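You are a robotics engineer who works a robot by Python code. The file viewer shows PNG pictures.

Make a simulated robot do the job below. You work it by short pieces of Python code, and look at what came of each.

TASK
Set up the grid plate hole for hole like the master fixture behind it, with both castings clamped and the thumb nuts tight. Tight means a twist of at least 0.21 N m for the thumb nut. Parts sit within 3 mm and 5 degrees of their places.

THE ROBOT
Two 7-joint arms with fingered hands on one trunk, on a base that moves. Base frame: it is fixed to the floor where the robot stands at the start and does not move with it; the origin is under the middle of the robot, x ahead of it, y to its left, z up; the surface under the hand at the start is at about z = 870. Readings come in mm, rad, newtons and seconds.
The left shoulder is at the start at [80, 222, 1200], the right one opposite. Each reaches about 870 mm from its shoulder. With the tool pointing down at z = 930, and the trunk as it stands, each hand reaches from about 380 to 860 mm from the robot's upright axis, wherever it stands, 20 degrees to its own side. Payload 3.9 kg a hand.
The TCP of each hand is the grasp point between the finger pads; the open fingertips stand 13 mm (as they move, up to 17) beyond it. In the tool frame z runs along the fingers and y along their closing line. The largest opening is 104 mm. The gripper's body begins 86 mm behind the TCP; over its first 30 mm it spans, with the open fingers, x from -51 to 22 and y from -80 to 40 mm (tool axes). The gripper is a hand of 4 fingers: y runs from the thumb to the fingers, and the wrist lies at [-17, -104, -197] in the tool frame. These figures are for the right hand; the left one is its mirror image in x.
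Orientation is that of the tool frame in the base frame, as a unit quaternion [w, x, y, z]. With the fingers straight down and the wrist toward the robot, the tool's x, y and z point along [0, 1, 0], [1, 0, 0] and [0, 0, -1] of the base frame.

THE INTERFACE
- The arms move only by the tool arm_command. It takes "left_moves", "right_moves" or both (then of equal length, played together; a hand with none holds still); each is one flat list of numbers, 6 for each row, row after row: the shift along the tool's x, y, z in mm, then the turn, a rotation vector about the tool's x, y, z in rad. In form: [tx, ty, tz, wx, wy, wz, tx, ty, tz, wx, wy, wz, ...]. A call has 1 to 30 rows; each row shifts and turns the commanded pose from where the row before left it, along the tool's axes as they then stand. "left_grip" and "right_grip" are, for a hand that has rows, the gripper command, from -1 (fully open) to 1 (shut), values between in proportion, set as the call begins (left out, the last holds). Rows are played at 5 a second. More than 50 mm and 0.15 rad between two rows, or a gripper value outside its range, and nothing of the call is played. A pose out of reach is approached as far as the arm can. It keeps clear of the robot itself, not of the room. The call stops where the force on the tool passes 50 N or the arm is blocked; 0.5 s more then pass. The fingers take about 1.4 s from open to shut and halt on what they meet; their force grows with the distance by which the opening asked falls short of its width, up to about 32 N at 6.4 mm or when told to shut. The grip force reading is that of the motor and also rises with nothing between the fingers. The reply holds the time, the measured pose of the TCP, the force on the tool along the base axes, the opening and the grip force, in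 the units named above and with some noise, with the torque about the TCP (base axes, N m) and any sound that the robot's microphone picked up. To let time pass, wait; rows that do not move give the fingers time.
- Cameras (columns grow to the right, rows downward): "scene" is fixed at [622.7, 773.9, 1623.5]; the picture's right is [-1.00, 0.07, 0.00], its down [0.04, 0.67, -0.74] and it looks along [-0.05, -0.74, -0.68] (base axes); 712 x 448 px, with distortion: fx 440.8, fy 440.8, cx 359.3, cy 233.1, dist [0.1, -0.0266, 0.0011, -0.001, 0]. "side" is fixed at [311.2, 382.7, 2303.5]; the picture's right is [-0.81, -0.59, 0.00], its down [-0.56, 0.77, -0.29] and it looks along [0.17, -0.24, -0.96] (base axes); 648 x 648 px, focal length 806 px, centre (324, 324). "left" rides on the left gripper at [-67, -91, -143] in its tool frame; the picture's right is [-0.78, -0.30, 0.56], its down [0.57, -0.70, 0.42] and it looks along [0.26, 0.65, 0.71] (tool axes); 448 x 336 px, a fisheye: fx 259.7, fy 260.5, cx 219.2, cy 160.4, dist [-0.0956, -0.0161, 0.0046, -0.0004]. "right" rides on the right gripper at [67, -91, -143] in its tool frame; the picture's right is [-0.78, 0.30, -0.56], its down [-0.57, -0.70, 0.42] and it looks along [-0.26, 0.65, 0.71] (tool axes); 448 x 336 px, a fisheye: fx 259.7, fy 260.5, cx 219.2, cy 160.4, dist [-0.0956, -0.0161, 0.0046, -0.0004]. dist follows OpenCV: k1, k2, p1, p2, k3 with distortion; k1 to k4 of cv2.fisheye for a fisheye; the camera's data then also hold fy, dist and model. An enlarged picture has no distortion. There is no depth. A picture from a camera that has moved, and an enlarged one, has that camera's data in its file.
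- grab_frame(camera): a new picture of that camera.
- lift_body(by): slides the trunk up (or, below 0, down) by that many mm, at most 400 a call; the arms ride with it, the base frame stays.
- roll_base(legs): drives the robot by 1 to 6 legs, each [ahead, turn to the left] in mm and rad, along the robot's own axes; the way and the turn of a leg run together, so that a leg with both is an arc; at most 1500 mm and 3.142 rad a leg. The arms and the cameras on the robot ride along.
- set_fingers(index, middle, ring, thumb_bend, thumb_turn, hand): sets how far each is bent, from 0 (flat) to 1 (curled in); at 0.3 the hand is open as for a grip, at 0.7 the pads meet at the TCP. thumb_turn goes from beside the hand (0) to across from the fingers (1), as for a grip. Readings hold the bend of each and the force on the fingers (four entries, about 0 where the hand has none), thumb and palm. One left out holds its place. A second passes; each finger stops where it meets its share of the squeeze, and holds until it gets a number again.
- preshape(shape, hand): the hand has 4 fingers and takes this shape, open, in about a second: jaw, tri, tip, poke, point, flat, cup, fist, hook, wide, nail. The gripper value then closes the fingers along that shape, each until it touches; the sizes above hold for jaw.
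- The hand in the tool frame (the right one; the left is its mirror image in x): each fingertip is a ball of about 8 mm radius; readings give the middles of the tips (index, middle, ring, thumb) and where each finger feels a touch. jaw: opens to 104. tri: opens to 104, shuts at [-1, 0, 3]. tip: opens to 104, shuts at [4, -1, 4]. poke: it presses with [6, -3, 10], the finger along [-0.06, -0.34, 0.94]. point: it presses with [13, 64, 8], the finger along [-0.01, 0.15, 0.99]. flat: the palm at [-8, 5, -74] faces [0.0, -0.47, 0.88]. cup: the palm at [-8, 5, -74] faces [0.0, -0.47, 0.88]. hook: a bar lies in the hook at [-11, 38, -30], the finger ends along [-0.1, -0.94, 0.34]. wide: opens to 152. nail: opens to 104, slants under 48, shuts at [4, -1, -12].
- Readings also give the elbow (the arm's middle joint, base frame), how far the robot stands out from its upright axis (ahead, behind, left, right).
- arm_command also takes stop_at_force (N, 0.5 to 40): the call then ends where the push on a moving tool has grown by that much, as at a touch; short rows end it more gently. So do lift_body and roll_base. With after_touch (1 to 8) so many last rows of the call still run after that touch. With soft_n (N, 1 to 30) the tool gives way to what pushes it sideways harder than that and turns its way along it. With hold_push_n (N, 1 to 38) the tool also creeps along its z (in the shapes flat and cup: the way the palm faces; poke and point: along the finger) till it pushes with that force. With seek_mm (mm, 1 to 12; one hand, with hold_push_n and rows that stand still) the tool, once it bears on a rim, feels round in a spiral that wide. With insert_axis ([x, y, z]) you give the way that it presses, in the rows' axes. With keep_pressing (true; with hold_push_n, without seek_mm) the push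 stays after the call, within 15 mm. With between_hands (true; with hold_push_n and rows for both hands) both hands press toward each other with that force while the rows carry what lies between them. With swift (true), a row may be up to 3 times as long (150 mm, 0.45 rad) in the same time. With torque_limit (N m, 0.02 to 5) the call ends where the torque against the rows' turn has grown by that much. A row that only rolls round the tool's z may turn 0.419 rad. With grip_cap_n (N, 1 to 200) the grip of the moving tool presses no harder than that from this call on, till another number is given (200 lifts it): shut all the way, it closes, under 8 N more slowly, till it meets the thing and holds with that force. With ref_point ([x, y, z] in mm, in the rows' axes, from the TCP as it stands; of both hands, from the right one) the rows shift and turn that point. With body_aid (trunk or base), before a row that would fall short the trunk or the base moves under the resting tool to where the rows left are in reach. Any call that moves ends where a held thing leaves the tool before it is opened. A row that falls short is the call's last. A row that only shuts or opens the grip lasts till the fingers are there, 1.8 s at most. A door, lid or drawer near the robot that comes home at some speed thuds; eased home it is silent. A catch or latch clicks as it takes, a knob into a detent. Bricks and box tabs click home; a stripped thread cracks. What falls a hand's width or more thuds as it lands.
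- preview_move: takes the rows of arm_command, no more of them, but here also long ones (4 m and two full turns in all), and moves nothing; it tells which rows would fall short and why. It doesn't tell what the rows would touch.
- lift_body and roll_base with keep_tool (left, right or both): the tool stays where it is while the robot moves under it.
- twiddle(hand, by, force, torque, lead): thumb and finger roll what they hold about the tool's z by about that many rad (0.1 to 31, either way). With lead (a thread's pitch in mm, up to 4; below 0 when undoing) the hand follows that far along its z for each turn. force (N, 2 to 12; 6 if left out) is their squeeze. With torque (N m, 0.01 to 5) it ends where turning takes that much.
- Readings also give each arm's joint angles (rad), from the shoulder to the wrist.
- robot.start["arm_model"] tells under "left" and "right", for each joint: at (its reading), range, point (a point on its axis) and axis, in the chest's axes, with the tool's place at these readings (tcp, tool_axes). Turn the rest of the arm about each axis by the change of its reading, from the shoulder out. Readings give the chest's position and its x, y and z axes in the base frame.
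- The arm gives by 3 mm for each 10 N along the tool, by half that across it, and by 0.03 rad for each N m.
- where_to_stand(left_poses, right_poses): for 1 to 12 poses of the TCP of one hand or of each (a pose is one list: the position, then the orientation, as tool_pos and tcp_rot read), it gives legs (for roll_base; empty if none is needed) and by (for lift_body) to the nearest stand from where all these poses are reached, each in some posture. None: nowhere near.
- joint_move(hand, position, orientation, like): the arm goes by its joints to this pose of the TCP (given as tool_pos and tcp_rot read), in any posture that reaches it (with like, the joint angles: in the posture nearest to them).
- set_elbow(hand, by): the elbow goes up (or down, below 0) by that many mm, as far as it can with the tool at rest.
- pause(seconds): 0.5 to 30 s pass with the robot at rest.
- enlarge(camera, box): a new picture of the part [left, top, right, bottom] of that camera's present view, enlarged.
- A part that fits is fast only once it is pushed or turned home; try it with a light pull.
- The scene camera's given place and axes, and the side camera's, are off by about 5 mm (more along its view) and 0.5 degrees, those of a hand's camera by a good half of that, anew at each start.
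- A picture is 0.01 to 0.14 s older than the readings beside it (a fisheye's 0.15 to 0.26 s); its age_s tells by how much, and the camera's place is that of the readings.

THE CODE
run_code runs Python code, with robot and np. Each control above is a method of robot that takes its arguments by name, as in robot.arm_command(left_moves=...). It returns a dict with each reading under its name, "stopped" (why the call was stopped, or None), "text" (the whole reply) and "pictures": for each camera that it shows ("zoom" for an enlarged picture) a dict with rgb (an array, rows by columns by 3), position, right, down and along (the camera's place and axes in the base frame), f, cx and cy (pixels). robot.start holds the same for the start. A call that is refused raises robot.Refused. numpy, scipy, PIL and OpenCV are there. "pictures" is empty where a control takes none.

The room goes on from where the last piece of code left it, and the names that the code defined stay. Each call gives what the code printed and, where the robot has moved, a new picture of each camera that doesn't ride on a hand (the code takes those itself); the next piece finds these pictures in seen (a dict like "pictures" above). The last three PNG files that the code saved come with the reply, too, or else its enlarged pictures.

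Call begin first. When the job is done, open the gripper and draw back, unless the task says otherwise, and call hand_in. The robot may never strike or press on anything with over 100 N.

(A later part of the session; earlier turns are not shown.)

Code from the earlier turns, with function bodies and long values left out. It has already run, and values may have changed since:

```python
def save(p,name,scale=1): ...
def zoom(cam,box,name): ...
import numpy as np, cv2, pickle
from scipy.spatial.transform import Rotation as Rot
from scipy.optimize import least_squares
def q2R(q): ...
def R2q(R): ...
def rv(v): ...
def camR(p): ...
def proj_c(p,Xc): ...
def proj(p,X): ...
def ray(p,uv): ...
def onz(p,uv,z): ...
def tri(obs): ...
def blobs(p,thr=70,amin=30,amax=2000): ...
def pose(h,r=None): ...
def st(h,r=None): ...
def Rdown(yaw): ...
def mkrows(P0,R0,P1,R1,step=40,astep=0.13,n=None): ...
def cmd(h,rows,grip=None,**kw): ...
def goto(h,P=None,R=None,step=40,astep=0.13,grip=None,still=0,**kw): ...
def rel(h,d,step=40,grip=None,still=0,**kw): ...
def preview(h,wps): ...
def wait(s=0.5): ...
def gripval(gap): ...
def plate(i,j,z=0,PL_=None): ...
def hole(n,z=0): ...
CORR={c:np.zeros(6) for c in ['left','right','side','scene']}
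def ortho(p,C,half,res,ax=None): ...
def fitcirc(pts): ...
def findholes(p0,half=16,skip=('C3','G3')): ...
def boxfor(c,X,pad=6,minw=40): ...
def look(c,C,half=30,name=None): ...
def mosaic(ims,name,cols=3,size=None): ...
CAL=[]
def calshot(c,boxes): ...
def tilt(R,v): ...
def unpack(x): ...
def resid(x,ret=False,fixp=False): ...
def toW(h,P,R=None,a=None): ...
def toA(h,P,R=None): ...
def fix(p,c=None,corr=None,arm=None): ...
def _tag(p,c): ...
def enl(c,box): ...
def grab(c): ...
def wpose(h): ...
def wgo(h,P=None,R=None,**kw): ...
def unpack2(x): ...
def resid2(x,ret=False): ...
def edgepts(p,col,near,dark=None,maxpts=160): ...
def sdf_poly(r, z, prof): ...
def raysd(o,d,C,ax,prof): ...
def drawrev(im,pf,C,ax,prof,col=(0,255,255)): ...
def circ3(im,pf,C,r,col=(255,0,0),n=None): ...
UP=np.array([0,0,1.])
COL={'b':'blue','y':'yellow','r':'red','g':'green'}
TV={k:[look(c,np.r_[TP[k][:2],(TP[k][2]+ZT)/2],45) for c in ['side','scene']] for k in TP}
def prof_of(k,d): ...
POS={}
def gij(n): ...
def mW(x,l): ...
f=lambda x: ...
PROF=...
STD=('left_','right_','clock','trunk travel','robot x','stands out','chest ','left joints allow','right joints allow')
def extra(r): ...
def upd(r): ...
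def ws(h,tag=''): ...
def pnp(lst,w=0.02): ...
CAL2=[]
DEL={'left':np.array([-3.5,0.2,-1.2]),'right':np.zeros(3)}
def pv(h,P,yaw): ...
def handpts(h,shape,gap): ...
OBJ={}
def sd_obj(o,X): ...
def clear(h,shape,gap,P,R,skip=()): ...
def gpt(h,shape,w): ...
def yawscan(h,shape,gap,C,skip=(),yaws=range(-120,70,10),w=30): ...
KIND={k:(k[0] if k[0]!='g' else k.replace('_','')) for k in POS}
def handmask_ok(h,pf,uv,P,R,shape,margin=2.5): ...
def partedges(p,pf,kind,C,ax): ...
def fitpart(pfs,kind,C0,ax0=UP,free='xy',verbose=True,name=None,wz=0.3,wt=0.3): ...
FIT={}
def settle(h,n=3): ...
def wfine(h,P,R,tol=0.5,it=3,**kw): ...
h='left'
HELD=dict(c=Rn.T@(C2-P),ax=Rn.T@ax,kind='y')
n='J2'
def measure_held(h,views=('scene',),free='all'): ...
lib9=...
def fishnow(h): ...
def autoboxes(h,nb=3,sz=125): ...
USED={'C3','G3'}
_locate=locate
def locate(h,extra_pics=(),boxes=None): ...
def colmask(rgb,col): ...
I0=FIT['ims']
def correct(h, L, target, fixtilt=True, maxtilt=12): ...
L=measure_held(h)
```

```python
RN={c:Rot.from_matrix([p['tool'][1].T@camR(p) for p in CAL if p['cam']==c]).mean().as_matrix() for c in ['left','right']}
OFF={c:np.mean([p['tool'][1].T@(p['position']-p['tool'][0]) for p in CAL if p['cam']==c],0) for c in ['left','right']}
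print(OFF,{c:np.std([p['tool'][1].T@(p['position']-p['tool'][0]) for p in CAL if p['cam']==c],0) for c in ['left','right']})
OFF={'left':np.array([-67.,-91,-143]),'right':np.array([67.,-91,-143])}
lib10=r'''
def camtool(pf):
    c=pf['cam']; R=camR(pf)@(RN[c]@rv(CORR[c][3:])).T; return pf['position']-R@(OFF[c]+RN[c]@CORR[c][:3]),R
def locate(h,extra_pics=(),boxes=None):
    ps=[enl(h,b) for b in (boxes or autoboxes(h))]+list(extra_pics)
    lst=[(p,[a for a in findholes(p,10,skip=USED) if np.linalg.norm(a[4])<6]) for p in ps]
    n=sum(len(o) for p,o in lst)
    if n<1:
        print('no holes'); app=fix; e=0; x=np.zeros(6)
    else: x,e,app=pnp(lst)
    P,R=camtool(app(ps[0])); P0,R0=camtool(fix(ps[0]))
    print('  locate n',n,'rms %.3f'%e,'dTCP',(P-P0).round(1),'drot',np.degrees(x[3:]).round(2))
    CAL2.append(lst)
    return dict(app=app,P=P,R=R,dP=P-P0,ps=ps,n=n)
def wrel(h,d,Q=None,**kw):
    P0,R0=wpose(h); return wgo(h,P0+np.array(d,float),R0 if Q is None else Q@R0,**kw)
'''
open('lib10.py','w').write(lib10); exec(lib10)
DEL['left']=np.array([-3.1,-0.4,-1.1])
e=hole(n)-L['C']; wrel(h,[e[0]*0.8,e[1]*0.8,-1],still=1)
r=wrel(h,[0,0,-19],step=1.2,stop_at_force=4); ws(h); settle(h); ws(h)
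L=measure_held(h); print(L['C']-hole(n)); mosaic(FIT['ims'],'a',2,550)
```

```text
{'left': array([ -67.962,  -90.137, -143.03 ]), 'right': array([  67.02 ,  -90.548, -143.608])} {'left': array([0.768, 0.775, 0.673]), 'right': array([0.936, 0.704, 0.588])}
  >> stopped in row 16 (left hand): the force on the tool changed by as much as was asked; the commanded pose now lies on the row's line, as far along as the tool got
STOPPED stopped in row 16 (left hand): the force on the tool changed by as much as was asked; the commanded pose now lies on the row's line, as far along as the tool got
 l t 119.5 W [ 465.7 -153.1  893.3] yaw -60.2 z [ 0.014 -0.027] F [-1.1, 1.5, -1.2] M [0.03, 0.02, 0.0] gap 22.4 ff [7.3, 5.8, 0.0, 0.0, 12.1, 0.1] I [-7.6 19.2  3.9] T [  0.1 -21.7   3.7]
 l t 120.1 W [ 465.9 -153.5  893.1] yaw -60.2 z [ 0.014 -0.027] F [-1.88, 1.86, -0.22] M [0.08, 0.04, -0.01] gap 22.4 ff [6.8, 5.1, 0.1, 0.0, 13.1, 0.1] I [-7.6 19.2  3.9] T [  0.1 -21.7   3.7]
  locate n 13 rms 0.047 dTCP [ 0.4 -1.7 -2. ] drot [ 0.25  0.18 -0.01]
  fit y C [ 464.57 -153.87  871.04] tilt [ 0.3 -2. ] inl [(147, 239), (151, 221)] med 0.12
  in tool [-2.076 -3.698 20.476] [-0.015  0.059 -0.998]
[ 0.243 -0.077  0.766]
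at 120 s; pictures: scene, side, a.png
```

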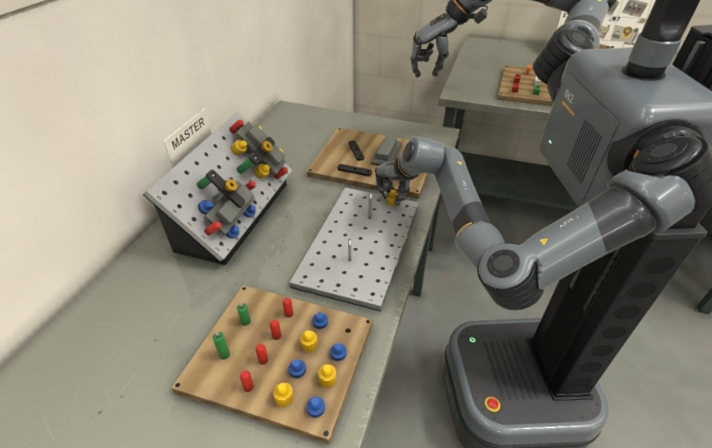

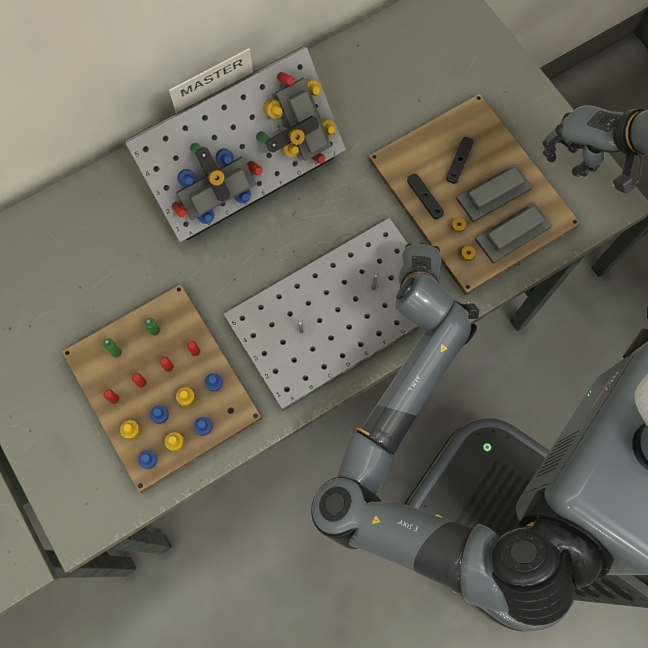

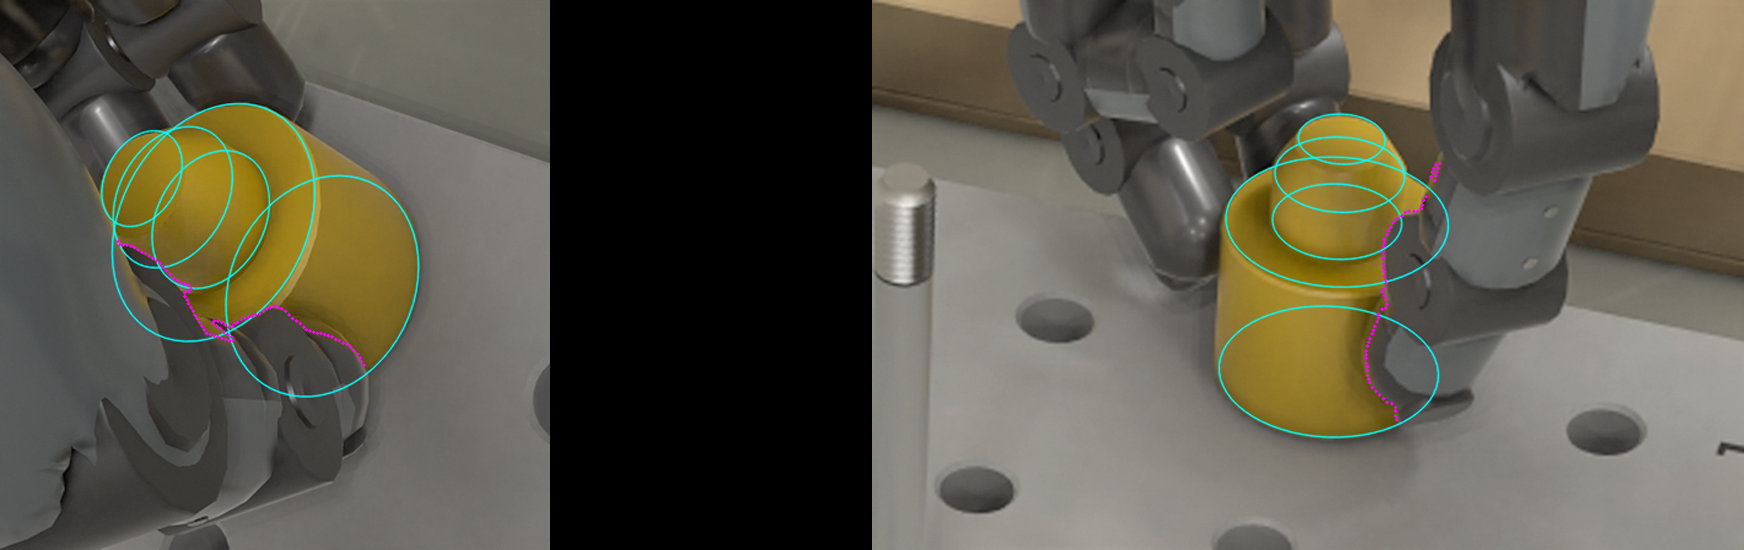

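```python
wrel(h,[-0.5,0.8,0],still=2); ws(h)
r=wrel(h,[0,0,-4],step=0.7,stop_at_force=4); settle(h); ws(h)
cmd(h,[[0]*6]*2,grip=gripval(46)); ws(h)
wrel(h,[0,0,45],step=8,stop_at_force=5); settle(h); ws(h)
def check_placed(h,n,kind):
    USED.add(n); p=look(h,hole(n,PROF[kind][2][1]*0.6),max(36,PROF[kind][2][1]*0.8)); L=locate(h,[p]); pfs=[L['app'](p)]
    C,ax=fitpart(pfs,kind,hole(n),UP,free='all'); print('  placed',n,(C-hole(n)).round(2)); OBJ[n]=('rev',hole(n),PROF[kind+('p' if kind[0]=='g' else '')]); return C,ax
check_placed(h,n,'y'); del OBJ['y3']
mosaic(FIT['ims']+[look('scene',hole(n,20),50)],'a',2,500)
```

```text
l t 120.8 W [ 465.7 -153.4  893. ] yaw -60.2 z [ 0.014 -0.027] F [-0.99, 1.22, -0.73] M [0.05, 0.04, -0.01] gap 22.4 ff [7.2, 5.7, 0.0, 0.0, 12.4, 0.0] I [-7.6 19.2  3.9] T [  0.1 -21.7   3.7]
  >> stopped in row 4 (left hand): the force on the tool changed by as much as was asked; the commanded pose now lies on the row's line, as far along as the tool got
STOPPED stopped in row 4 (left hand): the force on the tool changed by as much as was asked; the commanded pose now lies on the row's line, as far along as the tool got
 l t 122.8 W [ 465.7 -152.   893.3] yaw -60.2 z [ 0.014 -0.027] F [-0.11, -0.67, -0.04] M [0.0, 0.01, -0.01] gap 22.5 ff [7.9, 6.1, 0.0, 0.0, 11.3, 0.0] I [-7.6 19.2  3.9] T [  0.1 -21.7   3.7]
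 l t 124.4 W [ 466.  -151.8  892.9] yaw -60.2 z [ 0.014 -0.027] F [-0.04, -0.59, 0.2] M [0.0, 0.01, 0.01] gap 45.3 ff [0.0, 0.1, 0.0, 0.1, 0.1, 0.0] I [-9.2 31.4  4. ] T [  0.7 -32.3   2.8]
 l t 127.4 W [ 465.7 -152.2  938.3] yaw -60.2 z [ 0.014 -0.027] F [-0.34, -0.04, 0.18] M [0.05, -0.04, 0.0] gap 45.4 ff [0.1, 0.1, 0.1, 0.1, 0.1, 0.0] I [-9.2 31.4  4. ] T [  0.7 -32.3   2.8]
  locate n 15 rms 0.044 dTCP [ 0.9 -1.1 -2.6] drot [ 0.35  0.18 -0.04]
  fit y C [ 464.94 -153.87  869.32] tilt [ 1.2 -1.4] inl [(195, 244)] med 0.07
  placed J2 [ 0.62 -0.08 -0.96]
at 127 s; pictures: scene, side, a.png
```

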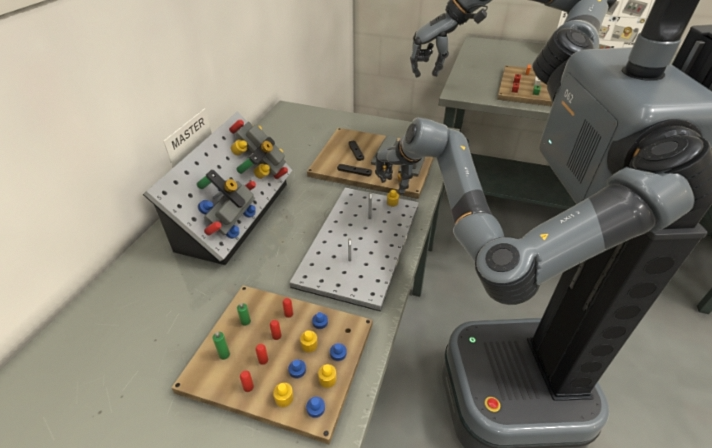

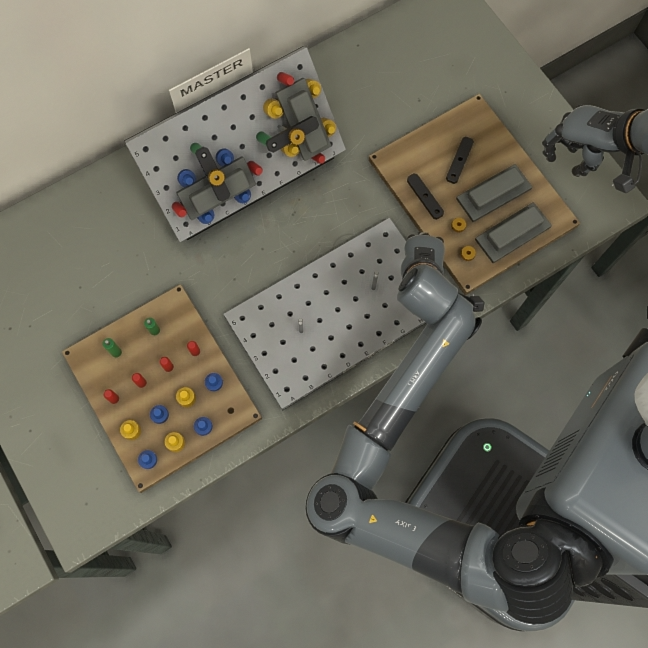

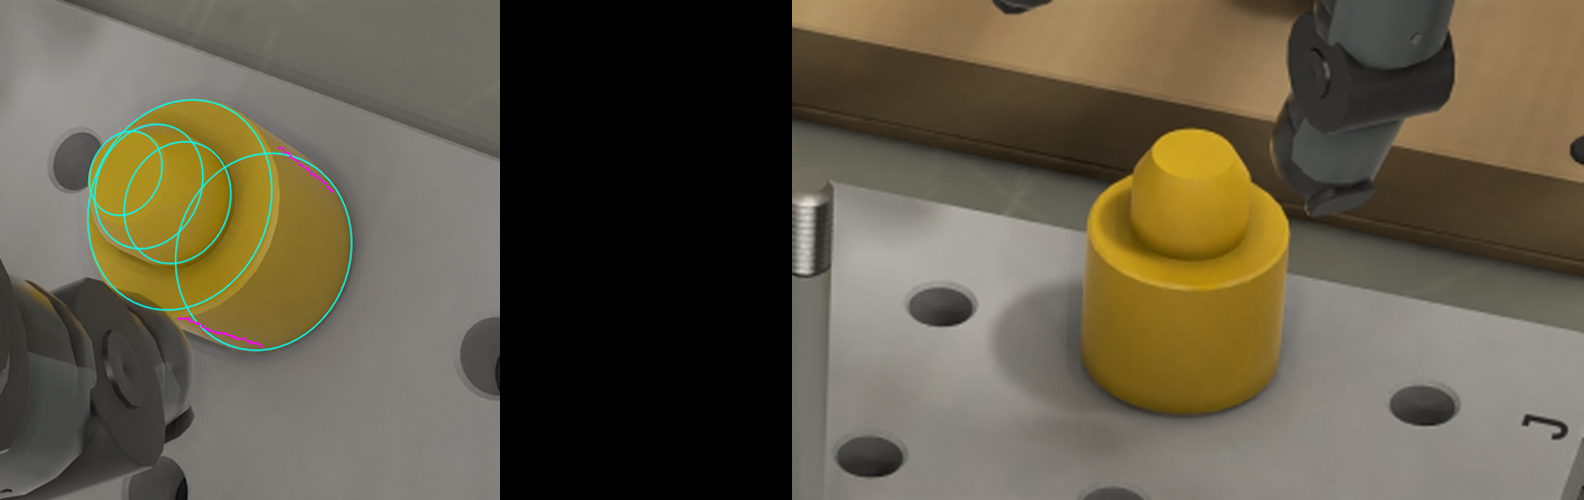

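```python
p=look(h,hole(n,18),36); L=locate(h,[p]); pfs=[L['app'](p),fix(look('scene',hole(n,20),50))]
E=[(pf['position'],ray(pf,edgepts(pf,'yellow',hole(n,15),maxpts=300))) for pf in pfs]
def pr(d): R,hh,c,H,hc,rt,rk=d; return [(0,0),(R,0),(R,hh-c),(R-c,hh),(rk,hh),(rk,hc),(rt,H),(0,H)]
d0=np.array([15.5,26,0.7,40,34,6,9])
f=lambda x: np.r_[np.concatenate([raysd(o,d,hole(n)+[x[0],x[1],0],UP,pr(x[2:])) for o,d in E]),0.1*(x[2:]-d0)]
s=least_squares(f,np.r_[0,0,d0],jac=lambda x: np.array([(f(x+0.05*v)-f(x-0.05*v))/0.1 for v in np.eye(9)]).T,loss='cauchy',f_scale=0.1,max_nfev=25); print(s.x,np.median(np.abs(s.fun)))
ims=[]
for pf in pfs:
    im=(255*(pf['rgb']/255.)**0.75).astype(np.uint8); drawrev(im,pf,hole(n)+[s.x[0],s.x[1],0],UP,pr(s.x[2:])); ims.append(im)
mosaic(ims,'a',2,590)
```

```text
locate n 15 rms 0.044 dTCP [ 0.9 -1.1 -2.6] drot [ 0.34  0.18 -0.04]
[ 0.186 -0.314 15.184 26.334 -0.558 40.718 34.347  6.241  9.717] 0.10298445295380709
at 127 s; pictures: a.png
```

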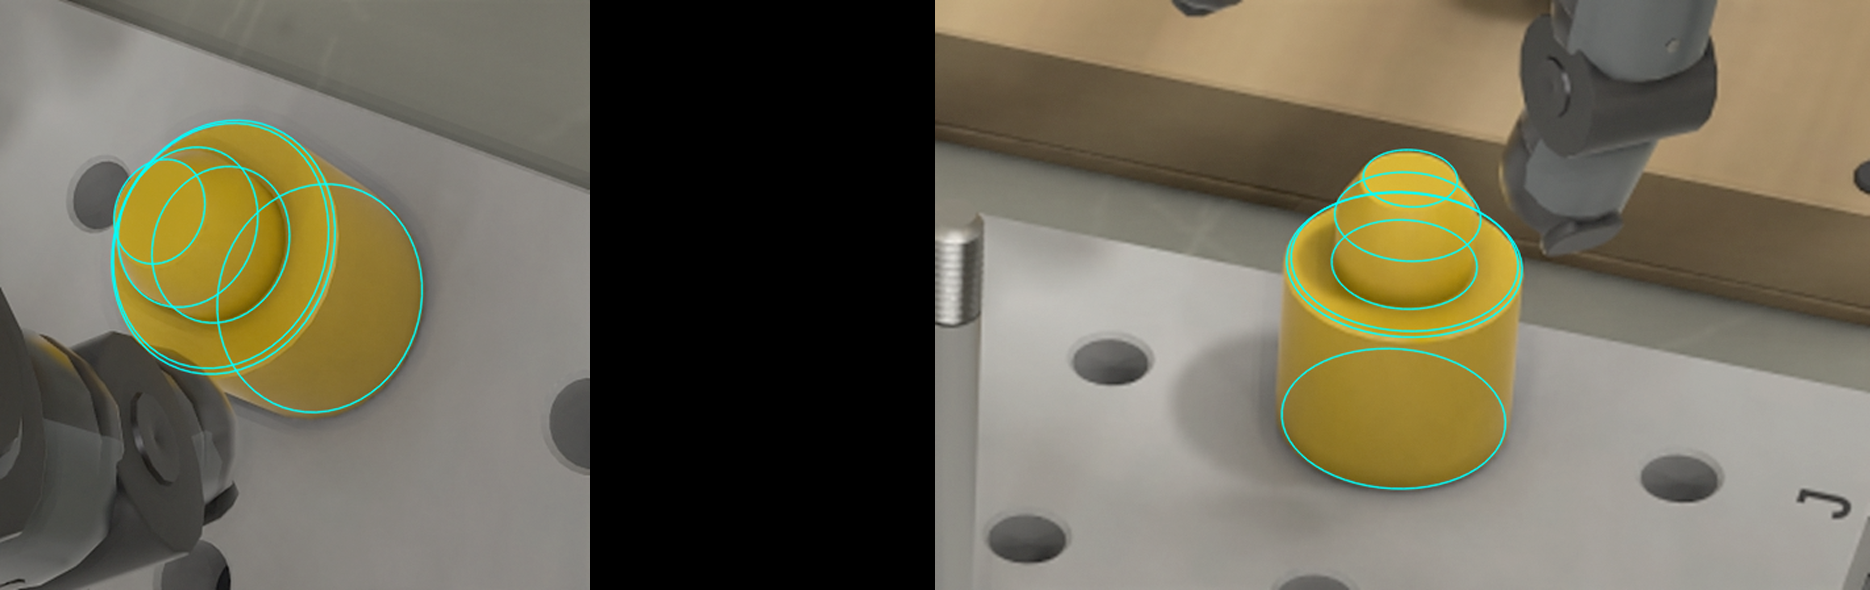

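```python
lib11=r'''
from scipy.ndimage import map_coordinates
def partedges(p,pf,kind,C,ax):
    col={'b':'blue','y':'yellow','r':'red','g':'green'}[kind[0]]; prof=PROF[kind]
    e=edgepts(pf,col,C+ax*HM[kind],maxpts=220)
    g=cv2.GaussianBlur(np.sqrt(p['rgb'].astype(np.float32)),(0,0),0.8); t=np.roll(e,-2,0)-np.roll(e,2,0); t/=np.maximum(np.linalg.norm(t,axis=1),1e-6)[:,None]; n=np.c_[-t[:,1],t[:,0]]
    if (n*(e-e.mean(0))).sum()<0: n=-n
    ppm=pf['f']/((C-pf['position'])@pf['along']); s=np.arange(-0.35*ppm,1.0*ppm,0.25)
    xy=e[:,None]+n[:,None]*s[None,:,None]-0.5
    V=np.stack([map_coordinates(g[...,c],[xy[...,1],xy[...,0]],order=3,mode='nearest') for c in range(3)],-1)
    D=np.gradient(V,axis=1); Dc=D-D.mean(-1,keepdims=True)*0.6; k=np.linalg.norm(Dc,axis=-1).argmax(1)
    return e+n*s[k][:,None]
PROF['y']=[(0,0),(15.2,0),(16,0.8),(16,25.2),(15.2,26),(9.2,26),(9.2,34),(6.2,40),(0,40)]
PROF['b']=[(0,0),(15.2,0),(16,0.8),(16,11.2),(15.2,12),(9.2,12),(9.2,20),(6.2,26),(0,26)]
HM={'y':18,'b':9,'r':24,'gs':28,'gt':36}
'''
open('lib11.py','w').write(lib11); exec(lib11)
src=open('lib8.py').read(); a=src.index('def fitpart'); b=src.index('FIT={}'); exec(src[a:b].replace('hm=prof[2][1]*0.6','hm=HM[kind]'))
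for v in [pfs[:1],pfs[1:],pfs]:
    C,ax=fitpart(v,'y',hole(n),free='all'); print(C-hole(n))
mosaic(FIT['ims'],'a',2,590)
for k in ['r1','r4','g_s','g_t','b1','b4']:
    kind=KIND[k]; E=[(fix(p)['position'],ray(fix(p),partedges(p,fix(p),kind,POS[k],UP))) for p in TV[k]]
    if kind=='r': pr=lambda d:[(0,0),(d[0],0),(d[0],d[1]),(d[3],d[2]),(0,d[2])]; d0=np.array([9.2,40,46,6.2])
    elif kind=='b': pr=lambda d:[(0,0),(d[0]-.8,0),(d[0],.8),(d[0],d[1]-.8),(d[0]-.8,d[1]),(9.2,d[1]),(9.2,20),(6.2,26),(0,26)]; d0=np.array([16,12.])
    else: pr=lambda d:[(0,0),(d[0],0),(d[0],d[1]-d[2]),(d[0]-d[2],d[1]),(0,d[1])]; d0=np.array([10,48 if k=='g_s' else 62,0.7])
    f=lambda x: np.r_[np.concatenate([raysd(o,d,POS[k]+[x[0],x[1],0],UP,pr(x[2:])) for o,d in E]),0.1*(x[2:]-d0)]
    s=least_squares(f,np.r_[0,0,d0],jac=lambda x: np.array([(f(x+0.05*v)-f(x-0.05*v))/0.1 for v in np.eye(len(x))]).T,loss='cauchy',f_scale=0.1,max_nfev=20); print(k,s.x,np.median(np.abs(s.fun)))
```

```text
fit y C [ 464.99 -154.02  869.57] tilt [ 0.8 -0.4] inl [(191, 242)] med 0.03
[ 0.665 -0.22  -0.709]
  fit y C [ 464.72 -153.69  870.44] tilt [-0.3 -1.5] inl [(220, 224)] med 0.09
[0.397 0.109 0.161]
  fit y C [ 464.62 -153.72  870.63] tilt [ 0.1 -0.4] inl [(187, 242), (220, 224)] med 0.08
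[0.297 0.077 0.353]
r1 [-0.026  0.035  9.19  40.604 45.536  6.405] 0.05395910540635818
r4 [ 0.047 -0.058  9.177 41.116 27.068  9.273] 0.027044270116189813
g_s [-0.042 -0.032  9.849 47.602 -0.172] 0.07712981094401883
g_t [-0.017 -0.087  9.859 61.612 -0.135] 0.061398078843111215
b1 [-0.268  0.278 15.833 12.869] 0.13356484176239303
b4 [-0.208 -0.068 15.962 12.549] 0.09827245503611502
at 127 s; pictures: a.png
```

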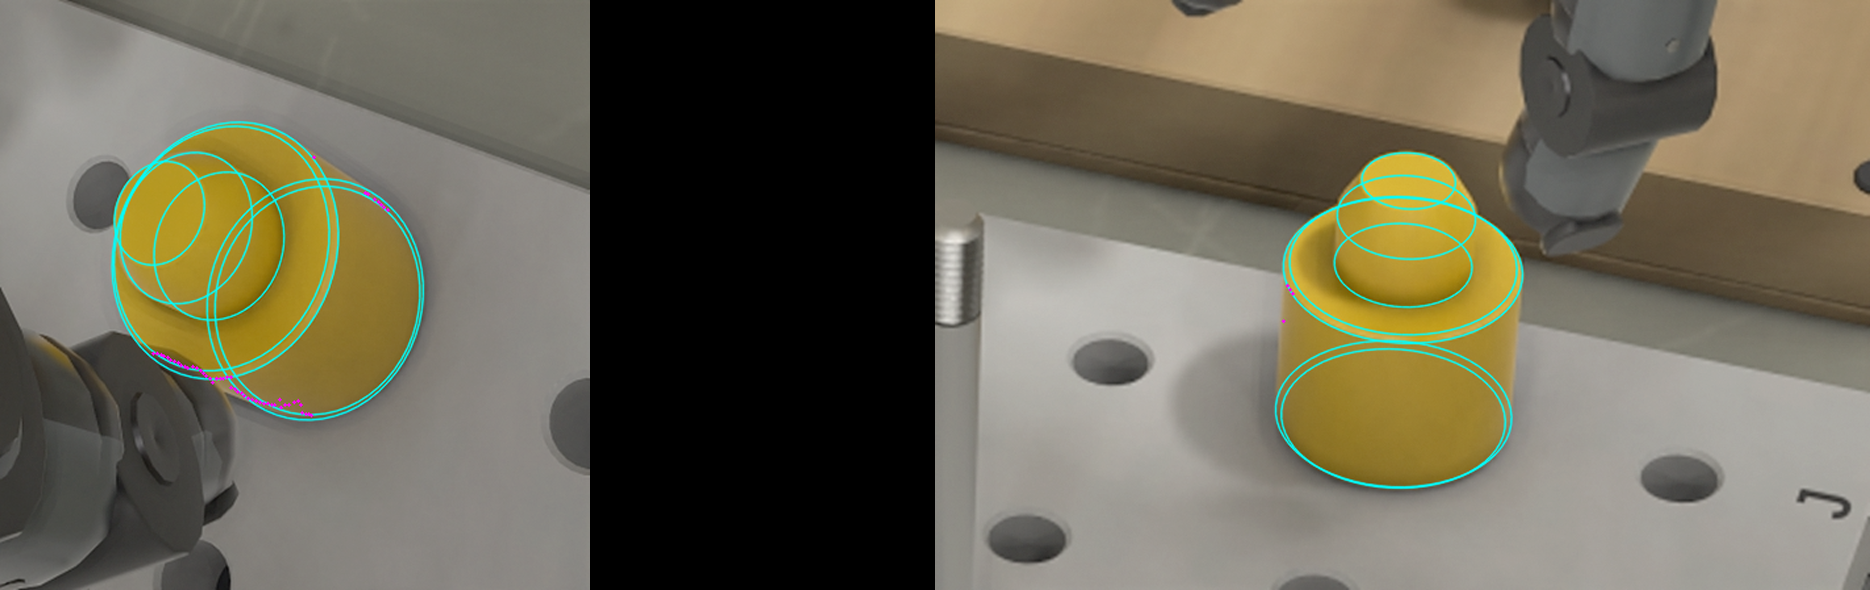

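```python
lib12=r'''
PROF['r']=[(0,0),(9.2,0),(9.2,40.3),(6.3,45.7),(0,45.7)]
PROF['gs']=[(0,0),(9.9,0),(9.9,47.7),(0,47.7)]; PROF['gt']=[(0,0),(9.9,0),(9.9,61.7),(0,61.7)]
class Abort(Exception): pass
def chk(r,msg):
    if r['stopped']: raise Abort(msg+': '+str(r['stopped']))
ZS=1025
def travel(h,P,R,z=None,step=35):
    z=z or ZS; P0,R0=wpose(h)
    if P0[2]<z-3: chk(wgo(h,np.r_[P0[:2],z],R0,step=20),'up')
    P0,R0=wpose(h); w=Rot.from_matrix(R0.T@R).as_rotvec()
    chk(wgo(h,np.r_[P[:2],z],R,step=step,astep=0.12),'travel')
    e=np.linalg.norm(wpose(h)[0][:2]-P[:2])
    if e>7: raise Abort('travel fell short by %.1f'%e)
def seepart(h,kind,C0,free='xyz'):
    p=look(h,C0+UP*HM[kind],max(36,HM[kind]*1.35)); pf=fix(p); C,ax=fitpart([pf],kind,C0,free=free,wz=1.0); P,R=camtool(pf); return C,ax,P,R
def pick(h,k,yaw,zg,gap,w,shape='tri',cap=12,hover=42,G=None):
    kind=KIND[k]; R=Rdown(yaw); G=gpt(h,shape,w) if G is None else G; Pg=POS[k]+UP*zg-R@G
    print('clear',clear(h,shape,gap,Pg,R,[k]))
    travel(h,Pg,R); cmd(h,[[0]*6],grip=gripval(gap))
    chk(wgo(h,Pg+UP*hover,R,step=20,still=3),'hover')
    C,ax,P,Rn=seepart(h,kind,POS[k]); d=C+UP*zg-(P+Rn@G); print('  d',d)
    if np.linalg.norm(d[:2])>7: raise Abort('far off')
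    wrel(h,[d[0],d[1],0],step=5,still=1); chk(wrel(h,[0,0,d[2]+2],step=5,stop_at_force=4),'descend'); settle(h,2)
    C,ax,P,Rn=seepart(h,kind,C); d=C+UP*zg-(P+Rn@G); print('  d',d)
    if np.linalg.norm(d)>6: raise Abort('far off 2')
    chk(wrel(h,d,step=1.5,stop_at_force=4),'fine'); settle(h,2)
    cmd(h,[[0]*6]*3,grip=1,grip_cap_n=cap); settle(h,3); ws(h,'shut')
    C,ax,P,Rn=seepart(h,kind,C,'all'); print('  in tool',Rn.T@(C+ax*zg-P),'G',G); I0=FIT['ims']
    chk(wrel(h,[0,0,20],step=2.5,stop_at_force=8),'lift'); ws(h,'lift'); wrel(h,[0,0,45],step=12,still=3); ws(h,'up')
    p=look(h,wpose(h)[0]+Rn@G-UP*(zg-HM[kind]),max(36,HM[kind]*1.35)); pf=fix(p); P,Rn2=camtool(pf)
    C,ax=fitpart([pf],kind,P+Rn2@G-UP*zg,free='all'); HELD.update(c=Rn2.T@(C-P),ax=Rn2.T@ax,kind=kind,gap=gap,shape=shape); print('  held',HELD['c'],HELD['ax'])
    OBJ.pop(k,None); mosaic(I0+FIT['ims'],'a',2,400)
def measure_held(h,views=('scene',),free='all'):
    P,Rn=wpose(h); kind=HELD['kind']; hm=HM[kind]
    p=look(h,P+Rn@(HELD['c']+HELD['ax']*hm),max(36,hm*1.35)); L=locate(h,[p]); C0=L['P']+L['R']@HELD['c']; ax0=L['R']@HELD['ax']
    pfs=[L['app'](p)]
    for c in views:
        q=fix(look(c,C0+ax0*hm,max(45,hm*1.7))); v=colmask(q['rgb'],COL[kind[0]])>0; uv=proj(q,C0+ax0*hm)[0].astype(int)
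        if v[max(0,uv[1]-70):uv[1]+70,max(0,uv[0]-70):uv[0]+70].sum()>2500: pfs.append(q)
    C,ax=fitpart(pfs,kind,C0,ax0,free=free); L['C']=C; L['ax']=ax; L['c']=L['R'].T@(C-L['P']); L['a']=L['R'].T@ax; L['pfs']=pfs
    print('  in tool',L['c'],L['a']); HELD.update(c=L['c'],ax=L['a']); return L
def align(h,n,yaw,zb=17.5,views=('scene',)):
    R=Rdown(yaw); Pt=hole(n,25)-R@HELD['c']; print('clear',clear(h,HELD['shape'],HELD['gap'],Pt-UP*25,R))
    travel(h,Pt,R); chk(wgo(h,Pt+UP*60,R,step=20),'down'); chk(wgo(h,Pt,R,step=5,stop_at_force=4),'down2'); settle(h,3); ws(h,'hover')
    return realign(h,n,zb,views)
def realign(h,n,zb=17.5,views=('scene',)):
    for it in range(5):
        L=measure_held(h,views); tl=np.degrees(np.hypot(*L['ax'][:2])); e=hole(n,zb)-L['C']; tip=L['C']-L['ax']*10-hole(n); print('  e',e,'tilt %.1f'%tl)
        if np.linalg.norm(tip[:2])<0.5 and abs(e[2])<2.5 and tl<2.2: break
        if np.linalg.norm(e[:2])>8 or tl>15: raise Abort('big error')
        if tl>=2.2: correct(h,L,hole(n,zb))
        else: wrel(h,[-tip[0],-tip[1],e[2]],step=3,still=3)
    mosaic(FIT['ims'],'b',2,400); return L
def insert(h,n,L,views=('scene',)):
    z=L['C'][2]-hole(n)[2]
    r=wrel(h,[0,0,-z-3],step=1.2,stop_at_force=4); settle(h); ws(h,'in')
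    L=measure_held(h,views); e=L['C']-hole(n); print('  seat',e); mosaic(FIT['ims'],'b',2,400)
    if e[2]>2.0 or np.linalg.norm(e[:2])>1.8: raise Abort('not seated')
    return L
def release(h,n,up=50):
    cmd(h,[[0]*6]*2,grip=gripval(HELD['gap'])); ws(h,'open')
    chk(wrel(h,[0,0,up],step=6,stop_at_force=5),'retreat'); settle(h,2)
    kind=HELD['kind']; USED.add(n); OBJ[n]=('rev',hole(n),PROF[kind+('p' if kind[0]=='g' else '')])
    p=look(h,hole(n,HM[kind]),max(36,HM[kind]*1.35)); L=locate(h,[p]); pfs=[L['app'](p)]
    C,ax=fitpart(pfs,kind,hole(n),UP,free='all'); print('  placed',n,(C-hole(n)).round(2))
    mosaic(FIT['ims']+[look('scene',hole(n,20),50)],'c',2,400)
_extra=extra
def extra(r):
    e=[l for l in r.get('text','').split('\n') if l and not l.startswith(STD) and 'by as much as was asked' not in l]
    if e: print('  >>',' | '.join(e))
'''
open('lib12.py','w').write(lib12); exec(lib12)
for k in ['y4','y1']: print(k,yawscan('left','tri',46,POS[k]+[0,0,18],[k],yaws=range(-80,31,5)))
print('J4',yawscan('left','tri',46,hole('J4',18),yaws=range(-80,0,10)))
pick('left','y4',-62,18,46,31)
```

```text
y4 {-80: (2.4, 'b3'), -75: (4.2, 'b3'), -70: (6.3, 'b3'), -65: (8.7, 'b3'), -60: (7.5, 'b2'), -55: (5.6, 'b2'), -50: (4.2, 'b2'), -45: (2.0, 'b2'), -40: (0.1, 'b2'), -35: (-0.7, 'b2'), -30: (-0.1, 'b2'), -25: (1.7, 'b2'), -20: (2.6, 'b2'), -15: (0.4, 'b2'), -10: (-0.7, 'b2'), -5: (-0.5, 'b2'), 0: (1.0, 'b2'), 5: (3.4, 'b2'), 10: (5.5, 'b2'), 15: (7.4, 'b2'), 20: (8.6, 'b4'), 25: (6.3, 'b4'), 30: (4.2, 'b4')}
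y1 {-80: (2.4, 'b1'), -75: (4.1, 'b1'), -70: (6.3, 'b1'), -65: (8.7, 'b1'), -60: (11.2, 'b1'), -55: (10.3, 'r2'), -50: (6.5, 'r2'), -45: (3.3, 'r2'), -40: (1.0, 'r2'), -35: (-0.1, 'r2'), -30: (0.2, 'r2'), -25: (1.8, 'r2'), -20: (2.8, 'r2'), -15: (0.6, 'r2'), -10: (-0.4, 'r2'), -5: (0.0, 'r2'), 0: (1.8, 'r2'), 5: (4.6, 'r2'), 10: (8.2, 'r2'), 15: (11.1, 'b2'), 20: (8.5, 'b2'), 25: (6.1, 'b2'), 30: (4.0, 'b2')}
J4 {-80: (36.7, 'studG3'), -70: (38.1, 'J2'), -60: (33.1, 'J2'), -50: (28.8, 'J2'), -40: (25.6, 'J2'), -30: (23.6, 'J2'), -20: (23.3, 'J2'), -10: (24.6, 'J2')}
clear (8.3, 'b2')
  fit y C [648.84 353.48 868.14] tilt [0. 0.] inl [(221, 240)] med 0.03
  d [ -1.471   2.13  -46.545]
  fit y C [646.97 352.96 869.1 ] tilt [0. 0.] inl [(190, 236)] med 0.04
  d [-1.849  1.399 -1.126]
shut l t 141.7 W [649.5 353.1 889.5] yaw -62.0 z [-0.003 -0.003] F [0.19, -1.88, -0.01] M [-0.03, 0.01, 0.02] gap 20.8 ff [7.6, 4.7, 0.0, 0.1, 10.2, 0.0] I [-7.5 19.2  5.1] T [  1.1 -23.1   2.6]
  fit y C [646.21 354.26 869.08] tilt [ 0.3 -0.4] inl [(152, 240)] med 0.03
  in tool [-2.543 -2.535  2.821] G [-2.6 -1.7  2.3]
lift l t 144.0 W [649.4 355.4 908. ] yaw -62.0 z [-0.003 -0.001] F [-0.3, 0.1, -2.3] M [0.01, 0.01, 0.01] gap 20.8 ff [7.2, 4.9, 0.0, 0.0, 11.6, 0.0] I [-7.5 19.2  5.1] T [  1.1 -23.1   2.6]
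up l t 145.5 W [648.9 354.7 954.4] yaw -62.0 z [-0.003 -0.001] F [-0.04, -0.41, -1.84] M [-0.01, -0.01, -0.04] gap 20.8 ff [7.4, 4.9, 0.0, 0.0, 11.8, 0.0] I [-7.5 19.2  5.1] T [  1.1 -23.1   2.6]
  fit y C [645.02 355.22 933.16] tilt [-1.  -1.3] inl [(148, 231)] med 0.03
  held [-2.094 -3.236 20.404] [-0.03   0.011 -0.999]
at 146 s; pictures: scene, side, a.png
```

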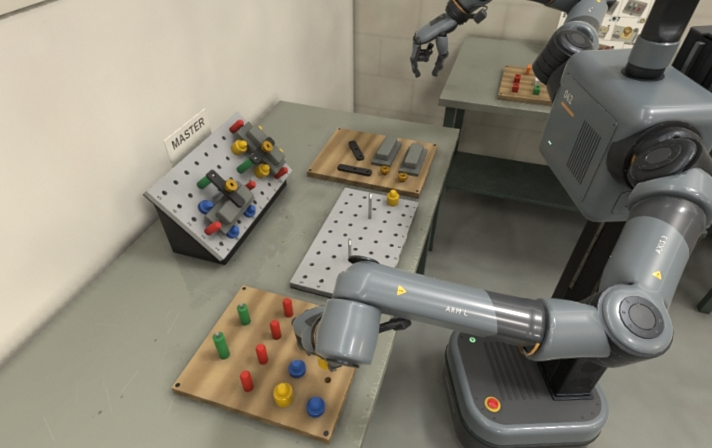

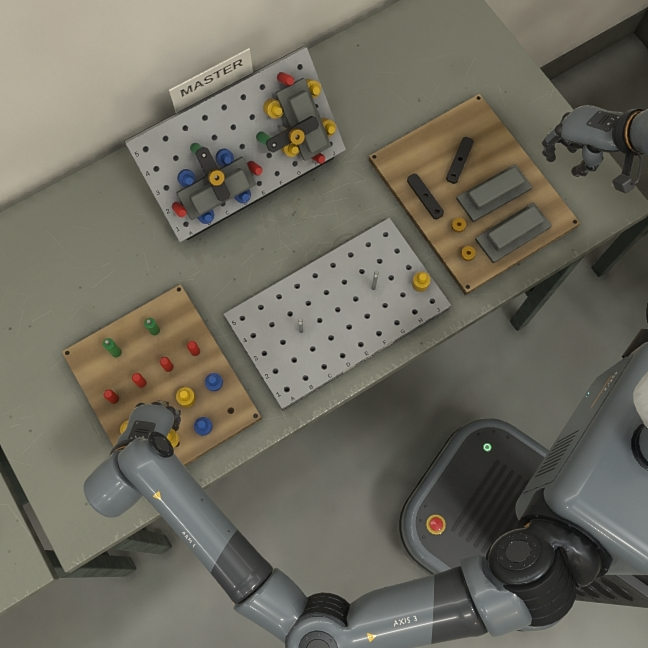

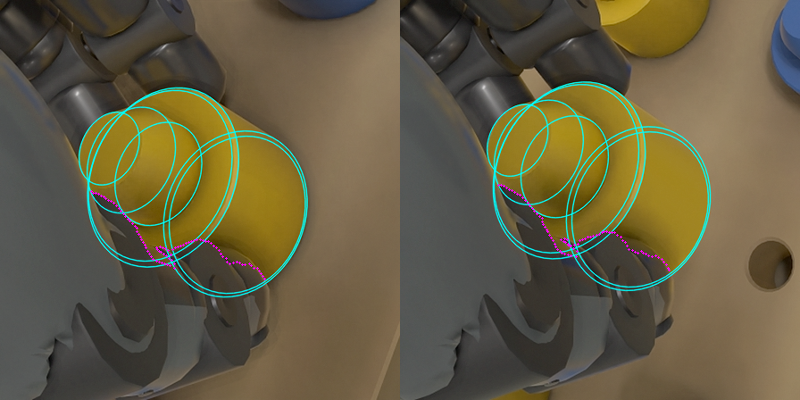

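```python
L=align('left','J4',-60); L=insert('left','J4',L); release('left','J4')
```

```text
clear (33.5, 'J2')
hover l t 155.3 W [ 542.  -183.2  916.5] yaw -60.5 z [0.003 0.001] F [0.08, 0.03, -1.58] M [0.02, 0.0, 0.0] gap 21.0 ff [7.2, 5.1, 0.0, 0.1, 11.5, 0.0] I [-8.  17.9  5.1] T [  1.2 -22.8   3.2]
  locate n 16 rms 0.056 dTCP [ 0.7 -1.1 -1.7] drot [ 0.41  0.33 -0.04]
  fit y C [ 541.71 -183.48  894.24] tilt [-0.7 -2.6] inl [(143, 226), (161, 231)] med 0.05
  in tool [-1.694 -3.404 20.736] [-0.032  0.025 -0.999]
  e [-3.212 -0.285 -6.465] tilt 2.7
  locate n 13 rms 0.050 dTCP [ 1.6 -2.  -2.5] drot [ 0.5   0.37 -0.1 ]
  fit y C [ 538.21 -183.98  888.53] tilt [-0.  -0.6] inl [(148, 235), (158, 228)] med 0.06
  in tool [-1.606 -3.308 20.852] [-0.034  0.025 -0.999]
  e [ 0.292  0.213 -0.754] tilt 0.6
STOPPED stopped in row 17 (left hand): the force on the tool changed by as much as was asked; the commanded pose now lies on the row's line, as far along as the tool got
in l t 161.3 W [ 540.4 -184.   893.5] yaw -60.3 z [-0.009 -0.034] F [0.83, 2.15, 0.01] M [0.08, 0.03, 0.02] gap 22.2 ff [7.2, 4.9, 0.1, 0.1, 12.4, 0.0] I [-7.6 17.6  3.9] T [ -0.3 -22.7   2.9]
  locate n 10 rms 0.056 dTCP [ 1.7  1.  -2.3] drot [ 0.12  0.15 -0.01]
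  fit y C [ 538.63 -183.95  870.97] tilt [-0.4 -0.8] inl [(141, 229), (156, 227)] med 0.08
  in tool [-1.434 -4.037 20.48 ] [-0.043  0.033 -0.999]
  seat [ 0.126 -0.182  0.694]
open l t 162.9 W [ 539.2 -185.7  893.4] yaw -60.4 z [-0.011 -0.036] F [0.44, 0.72, 0.06] M [0.01, -0.04, 0.01] gap 45.7 ff [0.1, 0.1, 0.0, 0.0, 0.0, 0.0] I [-10.1  30.9   4.7] T [ -0.7 -32.1   3.3]
  locate n 18 rms 0.059 dTCP [ 1.3 -1.  -1.7] drot [ 0.35  0.32 -0.12]
  fit y C [ 538.73 -184.37  869.99] tilt [ 0.8 -0.3] inl [(180, 235)] med 0.03
  placed J4 [ 0.23 -0.6  -0.29]
at 166 s; pictures: scene, side, b.png, c.png
```

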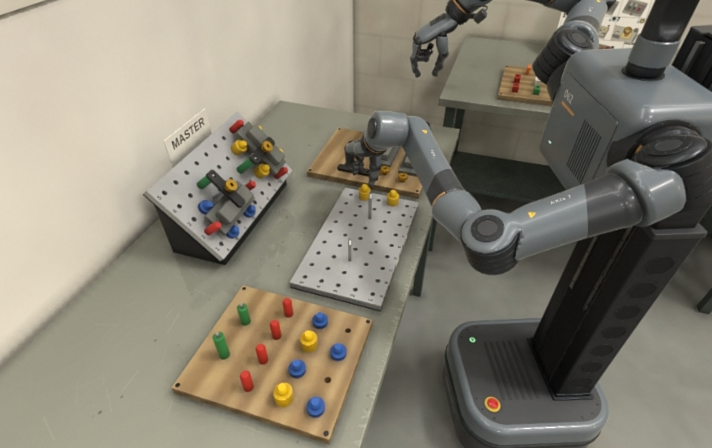

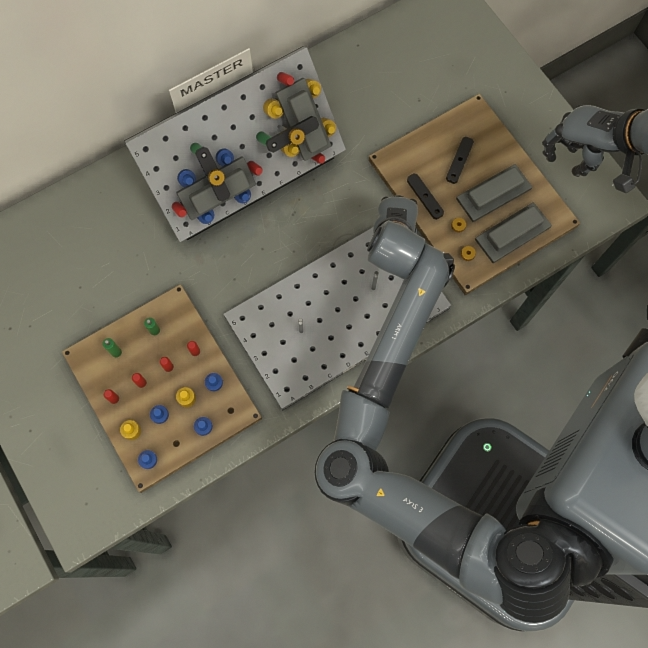

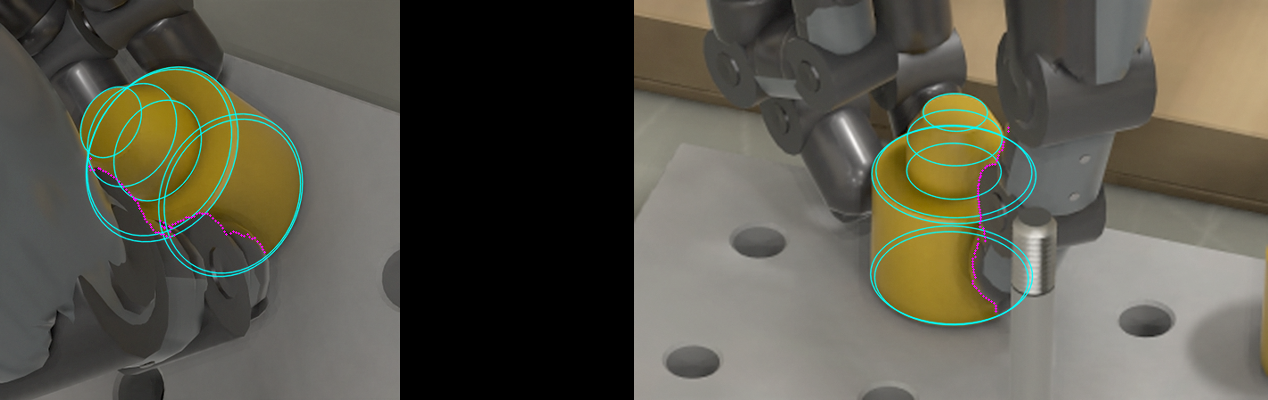

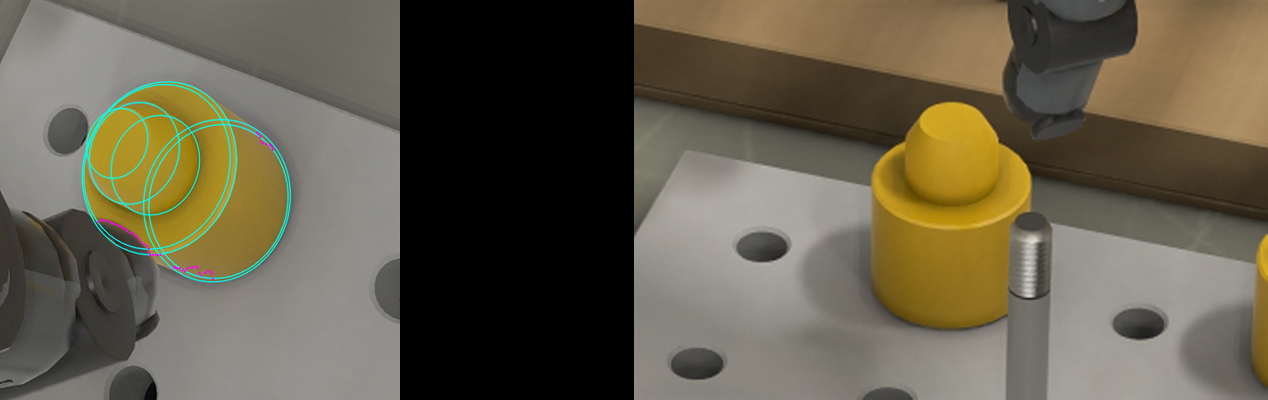

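```python
for n in ['G4','G2']: print(n,yawscan('left','tri',46,hole(n,18),yaws=range(-110,-60,5) if n=='G4' else range(20,70,5)))
pick('left','y1',-60,18,46,31)
L=align('left','G4',-80); L=insert('left','G4',L); release('left','G4')
```

```text
G4 {-110: (10.6, 'J4'), -105: (9.2, 'J4'), -100: (8.5, 'J4'), -95: (8.7, 'J4'), -90: (9.6, 'J4'), -85: (11.3, 'J4'), -80: (13.6, 'J4'), -75: (13.5, 'studG3'), -70: (10.7, 'studG3'), -65: (8.0, 'studG3')}
G2 {20: (5.0, 'studG3'), 25: (7.9, 'studG3'), 30: (10.8, 'studG3'), 35: (13.0, 'studG3'), 40: (14.8, 'studG3'), 45: (16.6, 'studG3'), 50: (18.6, 'studG3'), 55: (20.5, 'studG3'), 60: (22.6, 'studG3'), 65: (22.9, 'studG3')}
clear (11.2, 'b1')
  fit y C [681.09 277.77 868.08] tilt [0. 0.] inl [(234, 240)] med 0.04
  d [ -1.208   0.402 -44.278]
  fit y C [679.92 278.3  869.68] tilt [0. 0.] inl [(176, 240)] med 0.04
  d [-0.401  1.965 -2.235]
shut l t 179.4 W [684.5 278.9 889.8] yaw -60.0 z [-0.002  0.001] F [-0.03, -1.41, 0.21] M [-0.05, 0.01, -0.01] gap 22.0 ff [7.7, 5.3, 0.0, 0.0, 11.4, 0.1] I [-8.6 18.3  3.8] T [ -0.1 -23.6   3.1]
  fit y C [679.7  279.4  870.43] tilt [ 0.2 -0.3] inl [(139, 234)] med 0.03
  in tool [-2.456 -2.811  2.093] G [-2.6 -1.7  2.3]
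lift l t 181.5 W [684.  280.7 911. ] yaw -60.0 z [-0.002  0.001] F [0.8, 0.0, -2.3] M [-0.01, -0.02, -0.04] gap 22.0 ff [6.9, 5.0, 0.0, 0.0, 11.6, 0.1] I [-8.6 18.3  3.8] T [ -0.1 -23.6   3.1]
up l t 183.0 W [686.6 280.2 953.8] yaw -60.0 z [-0.002  0.001] F [-0.09, 0.3, -1.94] M [0.01, 0.03, -0.03] gap 22.0 ff [6.9, 5.1, 0.0, 0.1, 11.7, 0.0] I [-8.6 18.3  3.8] T [ -0.1 -23.6   3.1]
  fit y C [683.28 280.98 932.8 ] tilt [-0.3 -0.8] inl [(137, 231)] med 0.03
  held [-2.078 -2.73  20.485] [-0.012  0.006 -1.   ]
clear (12.7, 'J4')
hover l t 191.8 W [ 569.6 -111.9  916.8] yaw -80.0 z [-0.005 -0.002] F [-0.11, 0.24, -2.24] M [0.01, 0.0, -0.04] gap 22.1 ff [7.8, 4.5, 0.0, 0.1, 11.3, 0.0] I [-8.8 17.6  4. ] T [  0.  -22.9   3.1]
  locate n 26 rms 0.054 dTCP [ 1.  -2.4 -2.1] drot [ 0.48  0.36 -0.06]
  fit y C [ 569.22 -112.36  894.78] tilt [ 0.3 -1.3] inl [(119, 244), (133, 235)] med 0.04
  in tool [-2.173 -3.219 20.37 ] [-0.008  0.015 -1.   ]
  e [-0.748  2.766 -7.005] tilt 1.3
  locate n 20 rms 0.048 dTCP [ 1.3 -1.9 -2.3] drot [ 0.56  0.4  -0.09]
  fit y C [ 568.81 -109.99  887.37] tilt [ 0.3 -1.2] inl [(117, 244), (132, 232)] med 0.04
  in tool [-2.18  -3.18  20.268] [-0.007  0.012 -1.   ]
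  e [-0.343  0.399  0.411] tilt 1.3
STOPPED stopped in row 17 (left hand): the force on the tool changed by as much as was asked; the commanded pose now lies on the row's line, as far along as the tool got
in l t 197.9 W [ 569.9 -108.6  892.9] yaw -80.0 z [-0.005 -0.002] F [-0.96, 0.49, -1.2] M [-0.03, 0.04, 0.02] gap 22.0 ff [7.7, 4.9, 0.0, 0.0, 12.2, 0.1] I [-8.8 17.6  4. ] T [  0.  -22.9   3.1]
  locate n 19 rms 0.046 dTCP [ 2.  -0.3 -2.6] drot [ 0.5   0.3  -0.04]
  fit y C [ 568.94 -109.52  870.85] tilt [ 0.6 -1.1] inl [(117, 245), (128, 226)] med 0.04
  in tool [-2.07  -3.266 20.292] [-0.002  0.012 -1.   ]
  seat [0.471 0.072 0.575]
open l t 199.5 W [ 570.  -108.7  892.8] yaw -80.0 z [-0.005 -0.002] F [-0.24, -0.01, -0.2] M [0.01, -0.03, 0.0] gap 45.2 ff [0.0, 0.1, 0.0, 0.1, 0.1, 0.0] I [-10.3  30.7   4.7] T [  0.1 -32.4   3.5]
  locate n 20 rms 0.036 dTCP [ 0.9 -0.8 -1.2] drot [ 0.57  0.29 -0.08]
  fit y C [ 569.31 -110.05  869.87] tilt [ 0.7 -0.4] inl [(145, 230)] med 0.02
  placed G4 [ 0.83 -0.46 -0.41]
at 202 s; pictures: scene, side, a.png, b.png, c.png
```

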